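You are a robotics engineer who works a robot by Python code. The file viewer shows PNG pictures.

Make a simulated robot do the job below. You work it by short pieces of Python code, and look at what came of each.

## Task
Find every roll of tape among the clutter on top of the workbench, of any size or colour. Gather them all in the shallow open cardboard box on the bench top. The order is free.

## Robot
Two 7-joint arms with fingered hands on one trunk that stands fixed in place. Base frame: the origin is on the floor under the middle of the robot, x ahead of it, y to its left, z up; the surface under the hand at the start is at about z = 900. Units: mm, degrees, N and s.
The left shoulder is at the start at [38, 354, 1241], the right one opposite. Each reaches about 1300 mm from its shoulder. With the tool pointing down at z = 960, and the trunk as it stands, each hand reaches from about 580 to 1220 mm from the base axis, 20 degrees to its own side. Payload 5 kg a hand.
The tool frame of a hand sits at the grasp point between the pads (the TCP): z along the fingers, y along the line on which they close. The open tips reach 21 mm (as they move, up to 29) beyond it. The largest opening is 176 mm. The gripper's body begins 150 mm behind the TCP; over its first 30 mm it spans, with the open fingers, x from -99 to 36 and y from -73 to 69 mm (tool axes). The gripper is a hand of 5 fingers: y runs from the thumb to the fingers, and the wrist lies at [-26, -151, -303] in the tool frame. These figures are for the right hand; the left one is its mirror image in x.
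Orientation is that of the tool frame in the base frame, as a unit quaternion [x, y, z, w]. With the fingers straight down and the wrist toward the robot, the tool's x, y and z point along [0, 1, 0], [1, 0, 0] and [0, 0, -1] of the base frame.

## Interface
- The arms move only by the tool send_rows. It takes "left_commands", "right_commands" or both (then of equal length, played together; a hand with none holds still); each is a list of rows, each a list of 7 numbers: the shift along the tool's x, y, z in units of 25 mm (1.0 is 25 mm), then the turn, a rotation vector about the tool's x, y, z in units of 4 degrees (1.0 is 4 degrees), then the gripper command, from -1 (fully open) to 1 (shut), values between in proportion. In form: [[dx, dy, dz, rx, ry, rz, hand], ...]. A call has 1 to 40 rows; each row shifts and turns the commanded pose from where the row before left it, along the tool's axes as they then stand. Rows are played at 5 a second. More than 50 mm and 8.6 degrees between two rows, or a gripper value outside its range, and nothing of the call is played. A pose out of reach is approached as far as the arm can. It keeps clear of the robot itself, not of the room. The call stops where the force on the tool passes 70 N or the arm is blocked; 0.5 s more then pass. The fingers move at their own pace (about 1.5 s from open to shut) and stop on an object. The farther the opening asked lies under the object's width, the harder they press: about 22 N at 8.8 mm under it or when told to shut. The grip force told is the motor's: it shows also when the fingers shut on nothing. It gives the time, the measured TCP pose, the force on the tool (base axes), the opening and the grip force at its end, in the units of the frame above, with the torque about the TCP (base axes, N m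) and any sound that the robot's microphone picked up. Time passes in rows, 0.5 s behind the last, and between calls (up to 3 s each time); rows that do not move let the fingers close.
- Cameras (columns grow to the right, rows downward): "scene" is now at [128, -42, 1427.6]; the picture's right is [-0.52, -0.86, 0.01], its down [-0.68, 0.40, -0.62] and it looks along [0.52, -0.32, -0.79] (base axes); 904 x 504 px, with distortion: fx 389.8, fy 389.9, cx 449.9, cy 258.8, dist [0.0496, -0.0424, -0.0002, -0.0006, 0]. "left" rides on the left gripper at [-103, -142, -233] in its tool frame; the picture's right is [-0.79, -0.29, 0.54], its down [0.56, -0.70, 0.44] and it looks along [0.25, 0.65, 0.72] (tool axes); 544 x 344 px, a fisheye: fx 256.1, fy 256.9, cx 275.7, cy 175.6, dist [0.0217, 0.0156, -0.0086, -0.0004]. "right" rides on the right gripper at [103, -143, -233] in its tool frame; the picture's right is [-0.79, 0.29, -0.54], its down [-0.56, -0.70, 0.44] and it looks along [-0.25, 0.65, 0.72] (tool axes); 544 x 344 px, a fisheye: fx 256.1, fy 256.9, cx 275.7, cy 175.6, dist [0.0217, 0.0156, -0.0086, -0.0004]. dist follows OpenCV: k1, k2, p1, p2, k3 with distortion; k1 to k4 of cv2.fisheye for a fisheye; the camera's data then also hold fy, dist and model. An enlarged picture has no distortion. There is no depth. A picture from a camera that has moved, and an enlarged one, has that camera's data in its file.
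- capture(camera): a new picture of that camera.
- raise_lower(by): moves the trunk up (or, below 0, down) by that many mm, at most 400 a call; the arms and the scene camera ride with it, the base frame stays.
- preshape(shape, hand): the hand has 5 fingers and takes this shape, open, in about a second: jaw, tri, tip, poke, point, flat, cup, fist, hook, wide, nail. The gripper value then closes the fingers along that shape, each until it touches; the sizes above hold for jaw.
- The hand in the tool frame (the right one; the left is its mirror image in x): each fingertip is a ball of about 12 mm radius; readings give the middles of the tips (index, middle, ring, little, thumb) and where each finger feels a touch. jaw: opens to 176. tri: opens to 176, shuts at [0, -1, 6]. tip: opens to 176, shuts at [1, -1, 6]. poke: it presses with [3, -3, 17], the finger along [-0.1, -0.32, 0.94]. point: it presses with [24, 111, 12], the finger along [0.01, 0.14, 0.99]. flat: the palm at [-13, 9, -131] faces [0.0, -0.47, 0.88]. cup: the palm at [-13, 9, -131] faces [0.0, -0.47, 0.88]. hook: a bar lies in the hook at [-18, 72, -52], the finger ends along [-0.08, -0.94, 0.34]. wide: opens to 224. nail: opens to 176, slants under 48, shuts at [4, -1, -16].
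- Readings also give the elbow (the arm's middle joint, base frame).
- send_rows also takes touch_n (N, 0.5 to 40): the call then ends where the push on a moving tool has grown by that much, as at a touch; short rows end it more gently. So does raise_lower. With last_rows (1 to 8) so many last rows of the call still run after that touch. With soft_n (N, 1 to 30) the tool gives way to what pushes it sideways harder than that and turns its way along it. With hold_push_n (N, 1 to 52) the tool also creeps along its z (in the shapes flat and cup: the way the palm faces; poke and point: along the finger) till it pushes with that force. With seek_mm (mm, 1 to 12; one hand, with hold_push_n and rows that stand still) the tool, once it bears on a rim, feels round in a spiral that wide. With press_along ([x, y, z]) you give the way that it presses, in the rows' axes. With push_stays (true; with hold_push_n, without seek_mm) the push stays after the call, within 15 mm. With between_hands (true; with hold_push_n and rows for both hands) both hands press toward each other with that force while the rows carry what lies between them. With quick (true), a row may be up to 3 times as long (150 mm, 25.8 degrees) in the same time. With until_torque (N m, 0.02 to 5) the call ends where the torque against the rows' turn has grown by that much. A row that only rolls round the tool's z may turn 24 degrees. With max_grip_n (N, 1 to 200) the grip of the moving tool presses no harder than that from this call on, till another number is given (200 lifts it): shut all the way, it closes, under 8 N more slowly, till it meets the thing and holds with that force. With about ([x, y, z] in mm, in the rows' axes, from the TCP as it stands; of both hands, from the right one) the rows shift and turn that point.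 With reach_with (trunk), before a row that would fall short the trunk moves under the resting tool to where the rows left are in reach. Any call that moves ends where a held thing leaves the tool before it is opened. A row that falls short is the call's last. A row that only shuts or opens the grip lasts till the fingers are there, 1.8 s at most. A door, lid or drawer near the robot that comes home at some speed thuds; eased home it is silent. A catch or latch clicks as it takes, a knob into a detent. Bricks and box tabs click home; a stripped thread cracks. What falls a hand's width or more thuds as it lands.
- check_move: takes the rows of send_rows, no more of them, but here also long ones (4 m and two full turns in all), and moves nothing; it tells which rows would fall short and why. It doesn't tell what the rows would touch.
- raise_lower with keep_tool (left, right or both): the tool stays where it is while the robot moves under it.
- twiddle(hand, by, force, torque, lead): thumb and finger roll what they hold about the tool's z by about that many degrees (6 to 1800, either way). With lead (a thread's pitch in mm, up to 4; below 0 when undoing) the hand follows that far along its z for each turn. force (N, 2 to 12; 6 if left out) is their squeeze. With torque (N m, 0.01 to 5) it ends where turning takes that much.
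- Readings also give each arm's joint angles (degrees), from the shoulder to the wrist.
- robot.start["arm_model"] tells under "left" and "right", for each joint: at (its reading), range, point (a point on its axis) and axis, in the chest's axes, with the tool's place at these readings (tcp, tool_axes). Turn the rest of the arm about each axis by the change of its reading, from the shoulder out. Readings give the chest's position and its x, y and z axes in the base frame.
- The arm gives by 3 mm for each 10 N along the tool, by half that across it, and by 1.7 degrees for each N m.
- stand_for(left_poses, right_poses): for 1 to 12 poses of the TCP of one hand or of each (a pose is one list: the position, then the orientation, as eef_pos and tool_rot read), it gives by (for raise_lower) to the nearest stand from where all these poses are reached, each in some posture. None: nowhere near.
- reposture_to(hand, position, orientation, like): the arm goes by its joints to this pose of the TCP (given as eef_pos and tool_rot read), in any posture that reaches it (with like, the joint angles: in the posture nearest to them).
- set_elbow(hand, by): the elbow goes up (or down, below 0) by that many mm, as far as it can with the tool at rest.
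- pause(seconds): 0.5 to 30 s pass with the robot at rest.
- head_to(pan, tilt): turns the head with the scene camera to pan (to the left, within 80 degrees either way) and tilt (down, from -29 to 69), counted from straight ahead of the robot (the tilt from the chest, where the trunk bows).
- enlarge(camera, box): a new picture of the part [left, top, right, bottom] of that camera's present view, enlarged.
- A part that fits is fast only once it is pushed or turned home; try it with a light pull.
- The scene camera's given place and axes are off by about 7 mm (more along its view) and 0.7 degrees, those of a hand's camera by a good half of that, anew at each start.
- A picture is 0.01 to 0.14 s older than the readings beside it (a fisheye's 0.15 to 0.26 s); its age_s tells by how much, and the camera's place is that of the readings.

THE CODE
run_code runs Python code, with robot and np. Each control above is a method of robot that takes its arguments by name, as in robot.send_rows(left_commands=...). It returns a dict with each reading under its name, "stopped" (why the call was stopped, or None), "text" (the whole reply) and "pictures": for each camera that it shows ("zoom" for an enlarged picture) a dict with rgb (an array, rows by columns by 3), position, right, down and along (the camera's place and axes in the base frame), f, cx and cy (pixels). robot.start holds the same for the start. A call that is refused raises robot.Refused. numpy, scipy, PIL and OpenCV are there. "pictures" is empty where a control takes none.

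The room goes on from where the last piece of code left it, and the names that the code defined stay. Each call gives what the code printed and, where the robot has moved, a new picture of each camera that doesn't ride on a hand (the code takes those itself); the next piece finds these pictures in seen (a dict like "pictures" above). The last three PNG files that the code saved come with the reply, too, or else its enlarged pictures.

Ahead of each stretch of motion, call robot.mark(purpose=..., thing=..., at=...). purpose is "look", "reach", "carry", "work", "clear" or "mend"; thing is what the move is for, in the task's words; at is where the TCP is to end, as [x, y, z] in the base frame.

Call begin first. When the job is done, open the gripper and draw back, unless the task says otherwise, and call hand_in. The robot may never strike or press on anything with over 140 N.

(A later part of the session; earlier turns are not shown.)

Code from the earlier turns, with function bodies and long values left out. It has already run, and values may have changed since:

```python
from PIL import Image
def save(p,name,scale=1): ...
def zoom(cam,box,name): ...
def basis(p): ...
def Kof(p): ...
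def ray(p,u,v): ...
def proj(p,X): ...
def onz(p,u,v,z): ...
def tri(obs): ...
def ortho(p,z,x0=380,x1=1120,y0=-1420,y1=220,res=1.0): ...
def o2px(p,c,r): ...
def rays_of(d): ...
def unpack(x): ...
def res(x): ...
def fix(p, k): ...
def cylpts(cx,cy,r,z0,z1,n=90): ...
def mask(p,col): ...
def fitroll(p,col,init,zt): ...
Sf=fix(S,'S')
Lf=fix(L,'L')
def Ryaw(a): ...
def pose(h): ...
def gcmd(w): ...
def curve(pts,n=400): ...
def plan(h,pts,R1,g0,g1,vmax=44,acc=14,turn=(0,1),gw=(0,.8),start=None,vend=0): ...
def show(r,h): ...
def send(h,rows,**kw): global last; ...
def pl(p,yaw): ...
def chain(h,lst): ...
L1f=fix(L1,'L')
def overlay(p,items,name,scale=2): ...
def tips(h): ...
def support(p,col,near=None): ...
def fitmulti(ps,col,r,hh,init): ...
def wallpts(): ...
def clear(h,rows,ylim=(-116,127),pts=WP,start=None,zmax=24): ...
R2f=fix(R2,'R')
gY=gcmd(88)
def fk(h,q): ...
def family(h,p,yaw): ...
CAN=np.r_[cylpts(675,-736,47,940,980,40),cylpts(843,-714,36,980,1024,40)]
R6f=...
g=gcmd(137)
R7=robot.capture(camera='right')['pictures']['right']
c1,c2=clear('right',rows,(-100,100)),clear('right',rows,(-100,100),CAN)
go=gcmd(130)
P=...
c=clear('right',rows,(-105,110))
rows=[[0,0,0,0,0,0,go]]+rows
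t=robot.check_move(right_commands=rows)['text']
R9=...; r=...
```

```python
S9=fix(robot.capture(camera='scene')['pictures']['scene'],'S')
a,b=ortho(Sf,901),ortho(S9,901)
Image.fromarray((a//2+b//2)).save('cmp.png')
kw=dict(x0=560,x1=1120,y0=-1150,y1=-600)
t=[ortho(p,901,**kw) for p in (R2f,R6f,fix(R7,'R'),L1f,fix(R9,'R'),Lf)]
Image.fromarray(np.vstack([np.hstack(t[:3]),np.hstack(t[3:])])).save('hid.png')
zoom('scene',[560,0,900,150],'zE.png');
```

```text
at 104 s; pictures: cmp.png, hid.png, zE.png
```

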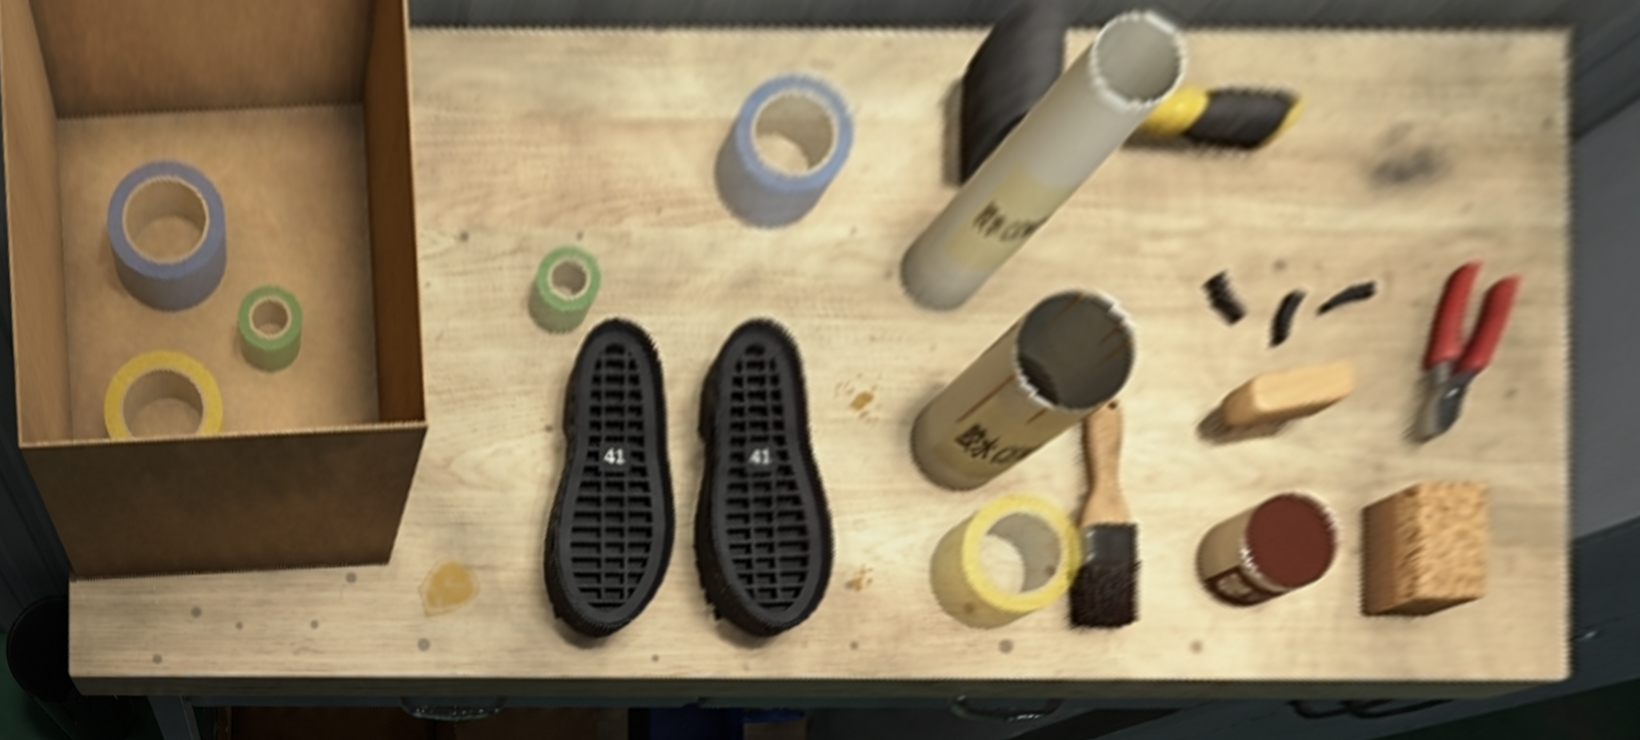

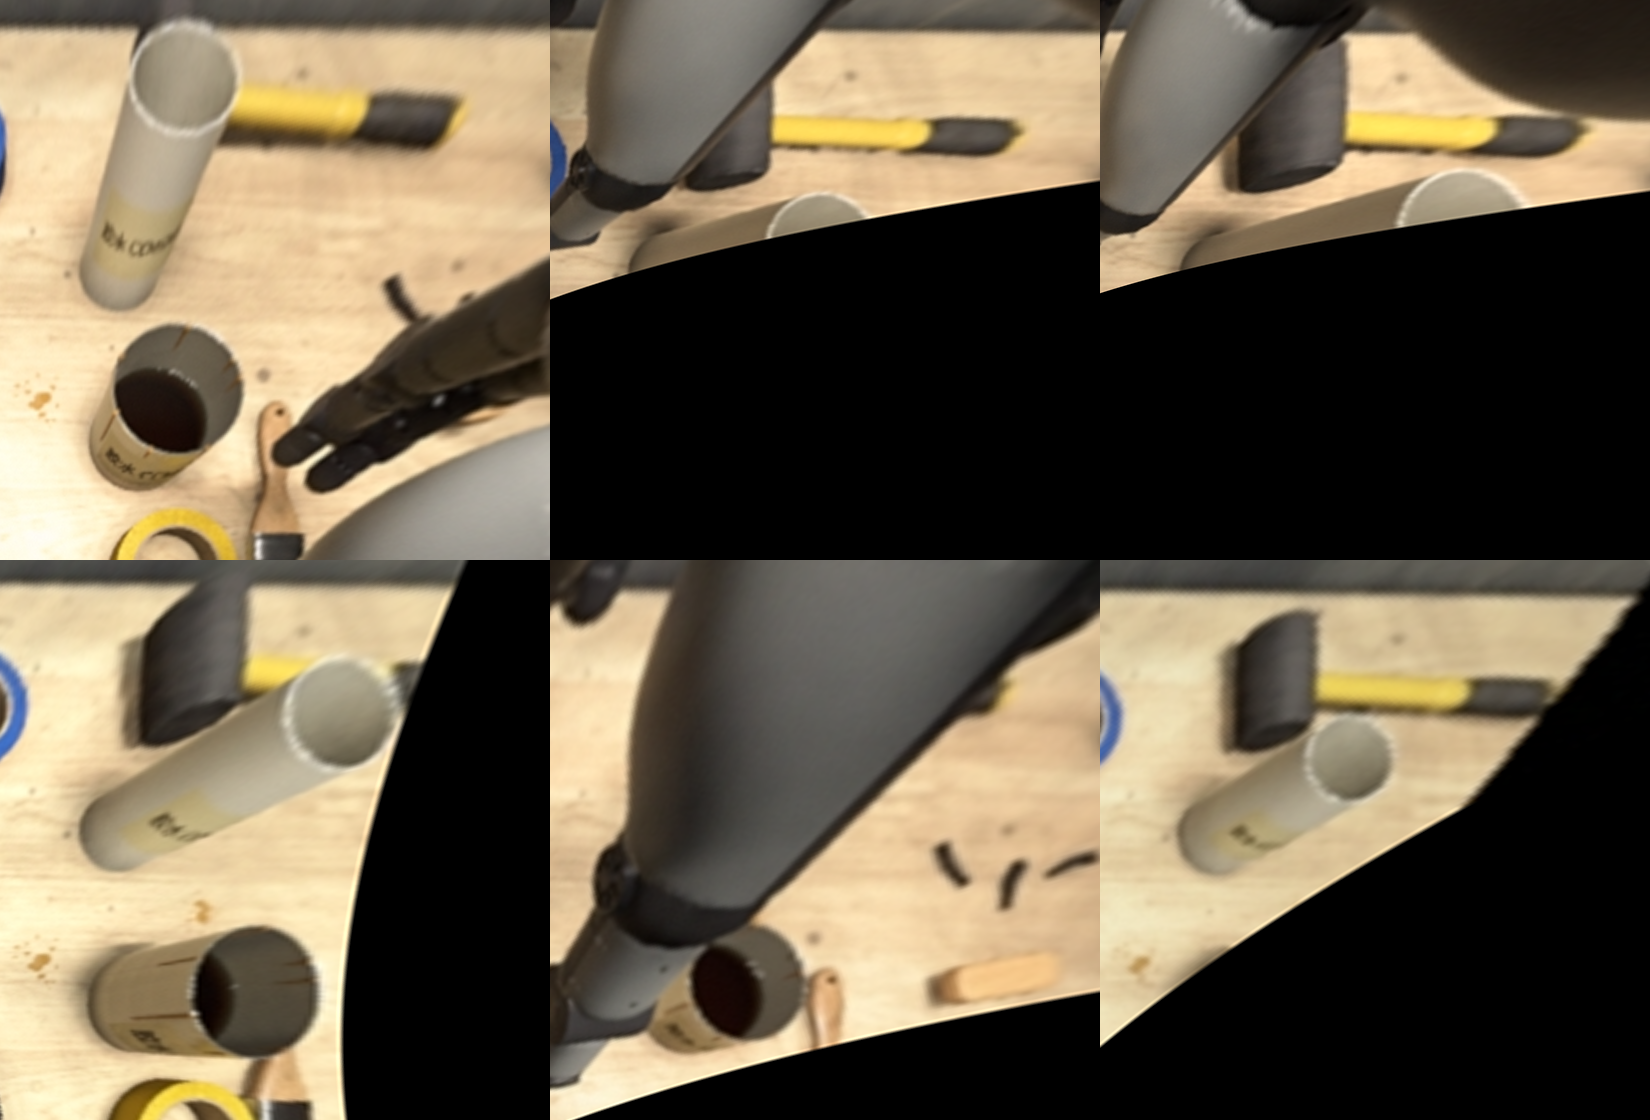

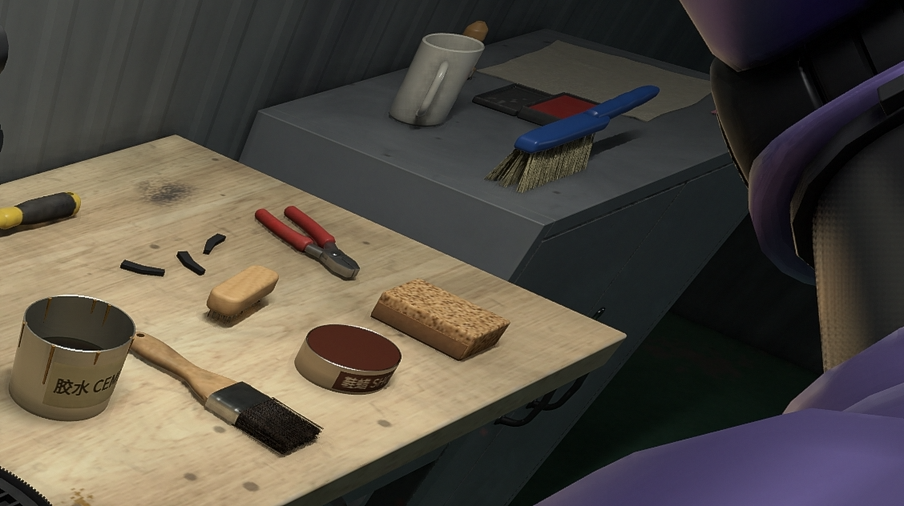

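Request:
hand_in()

```text
Handed in.
```

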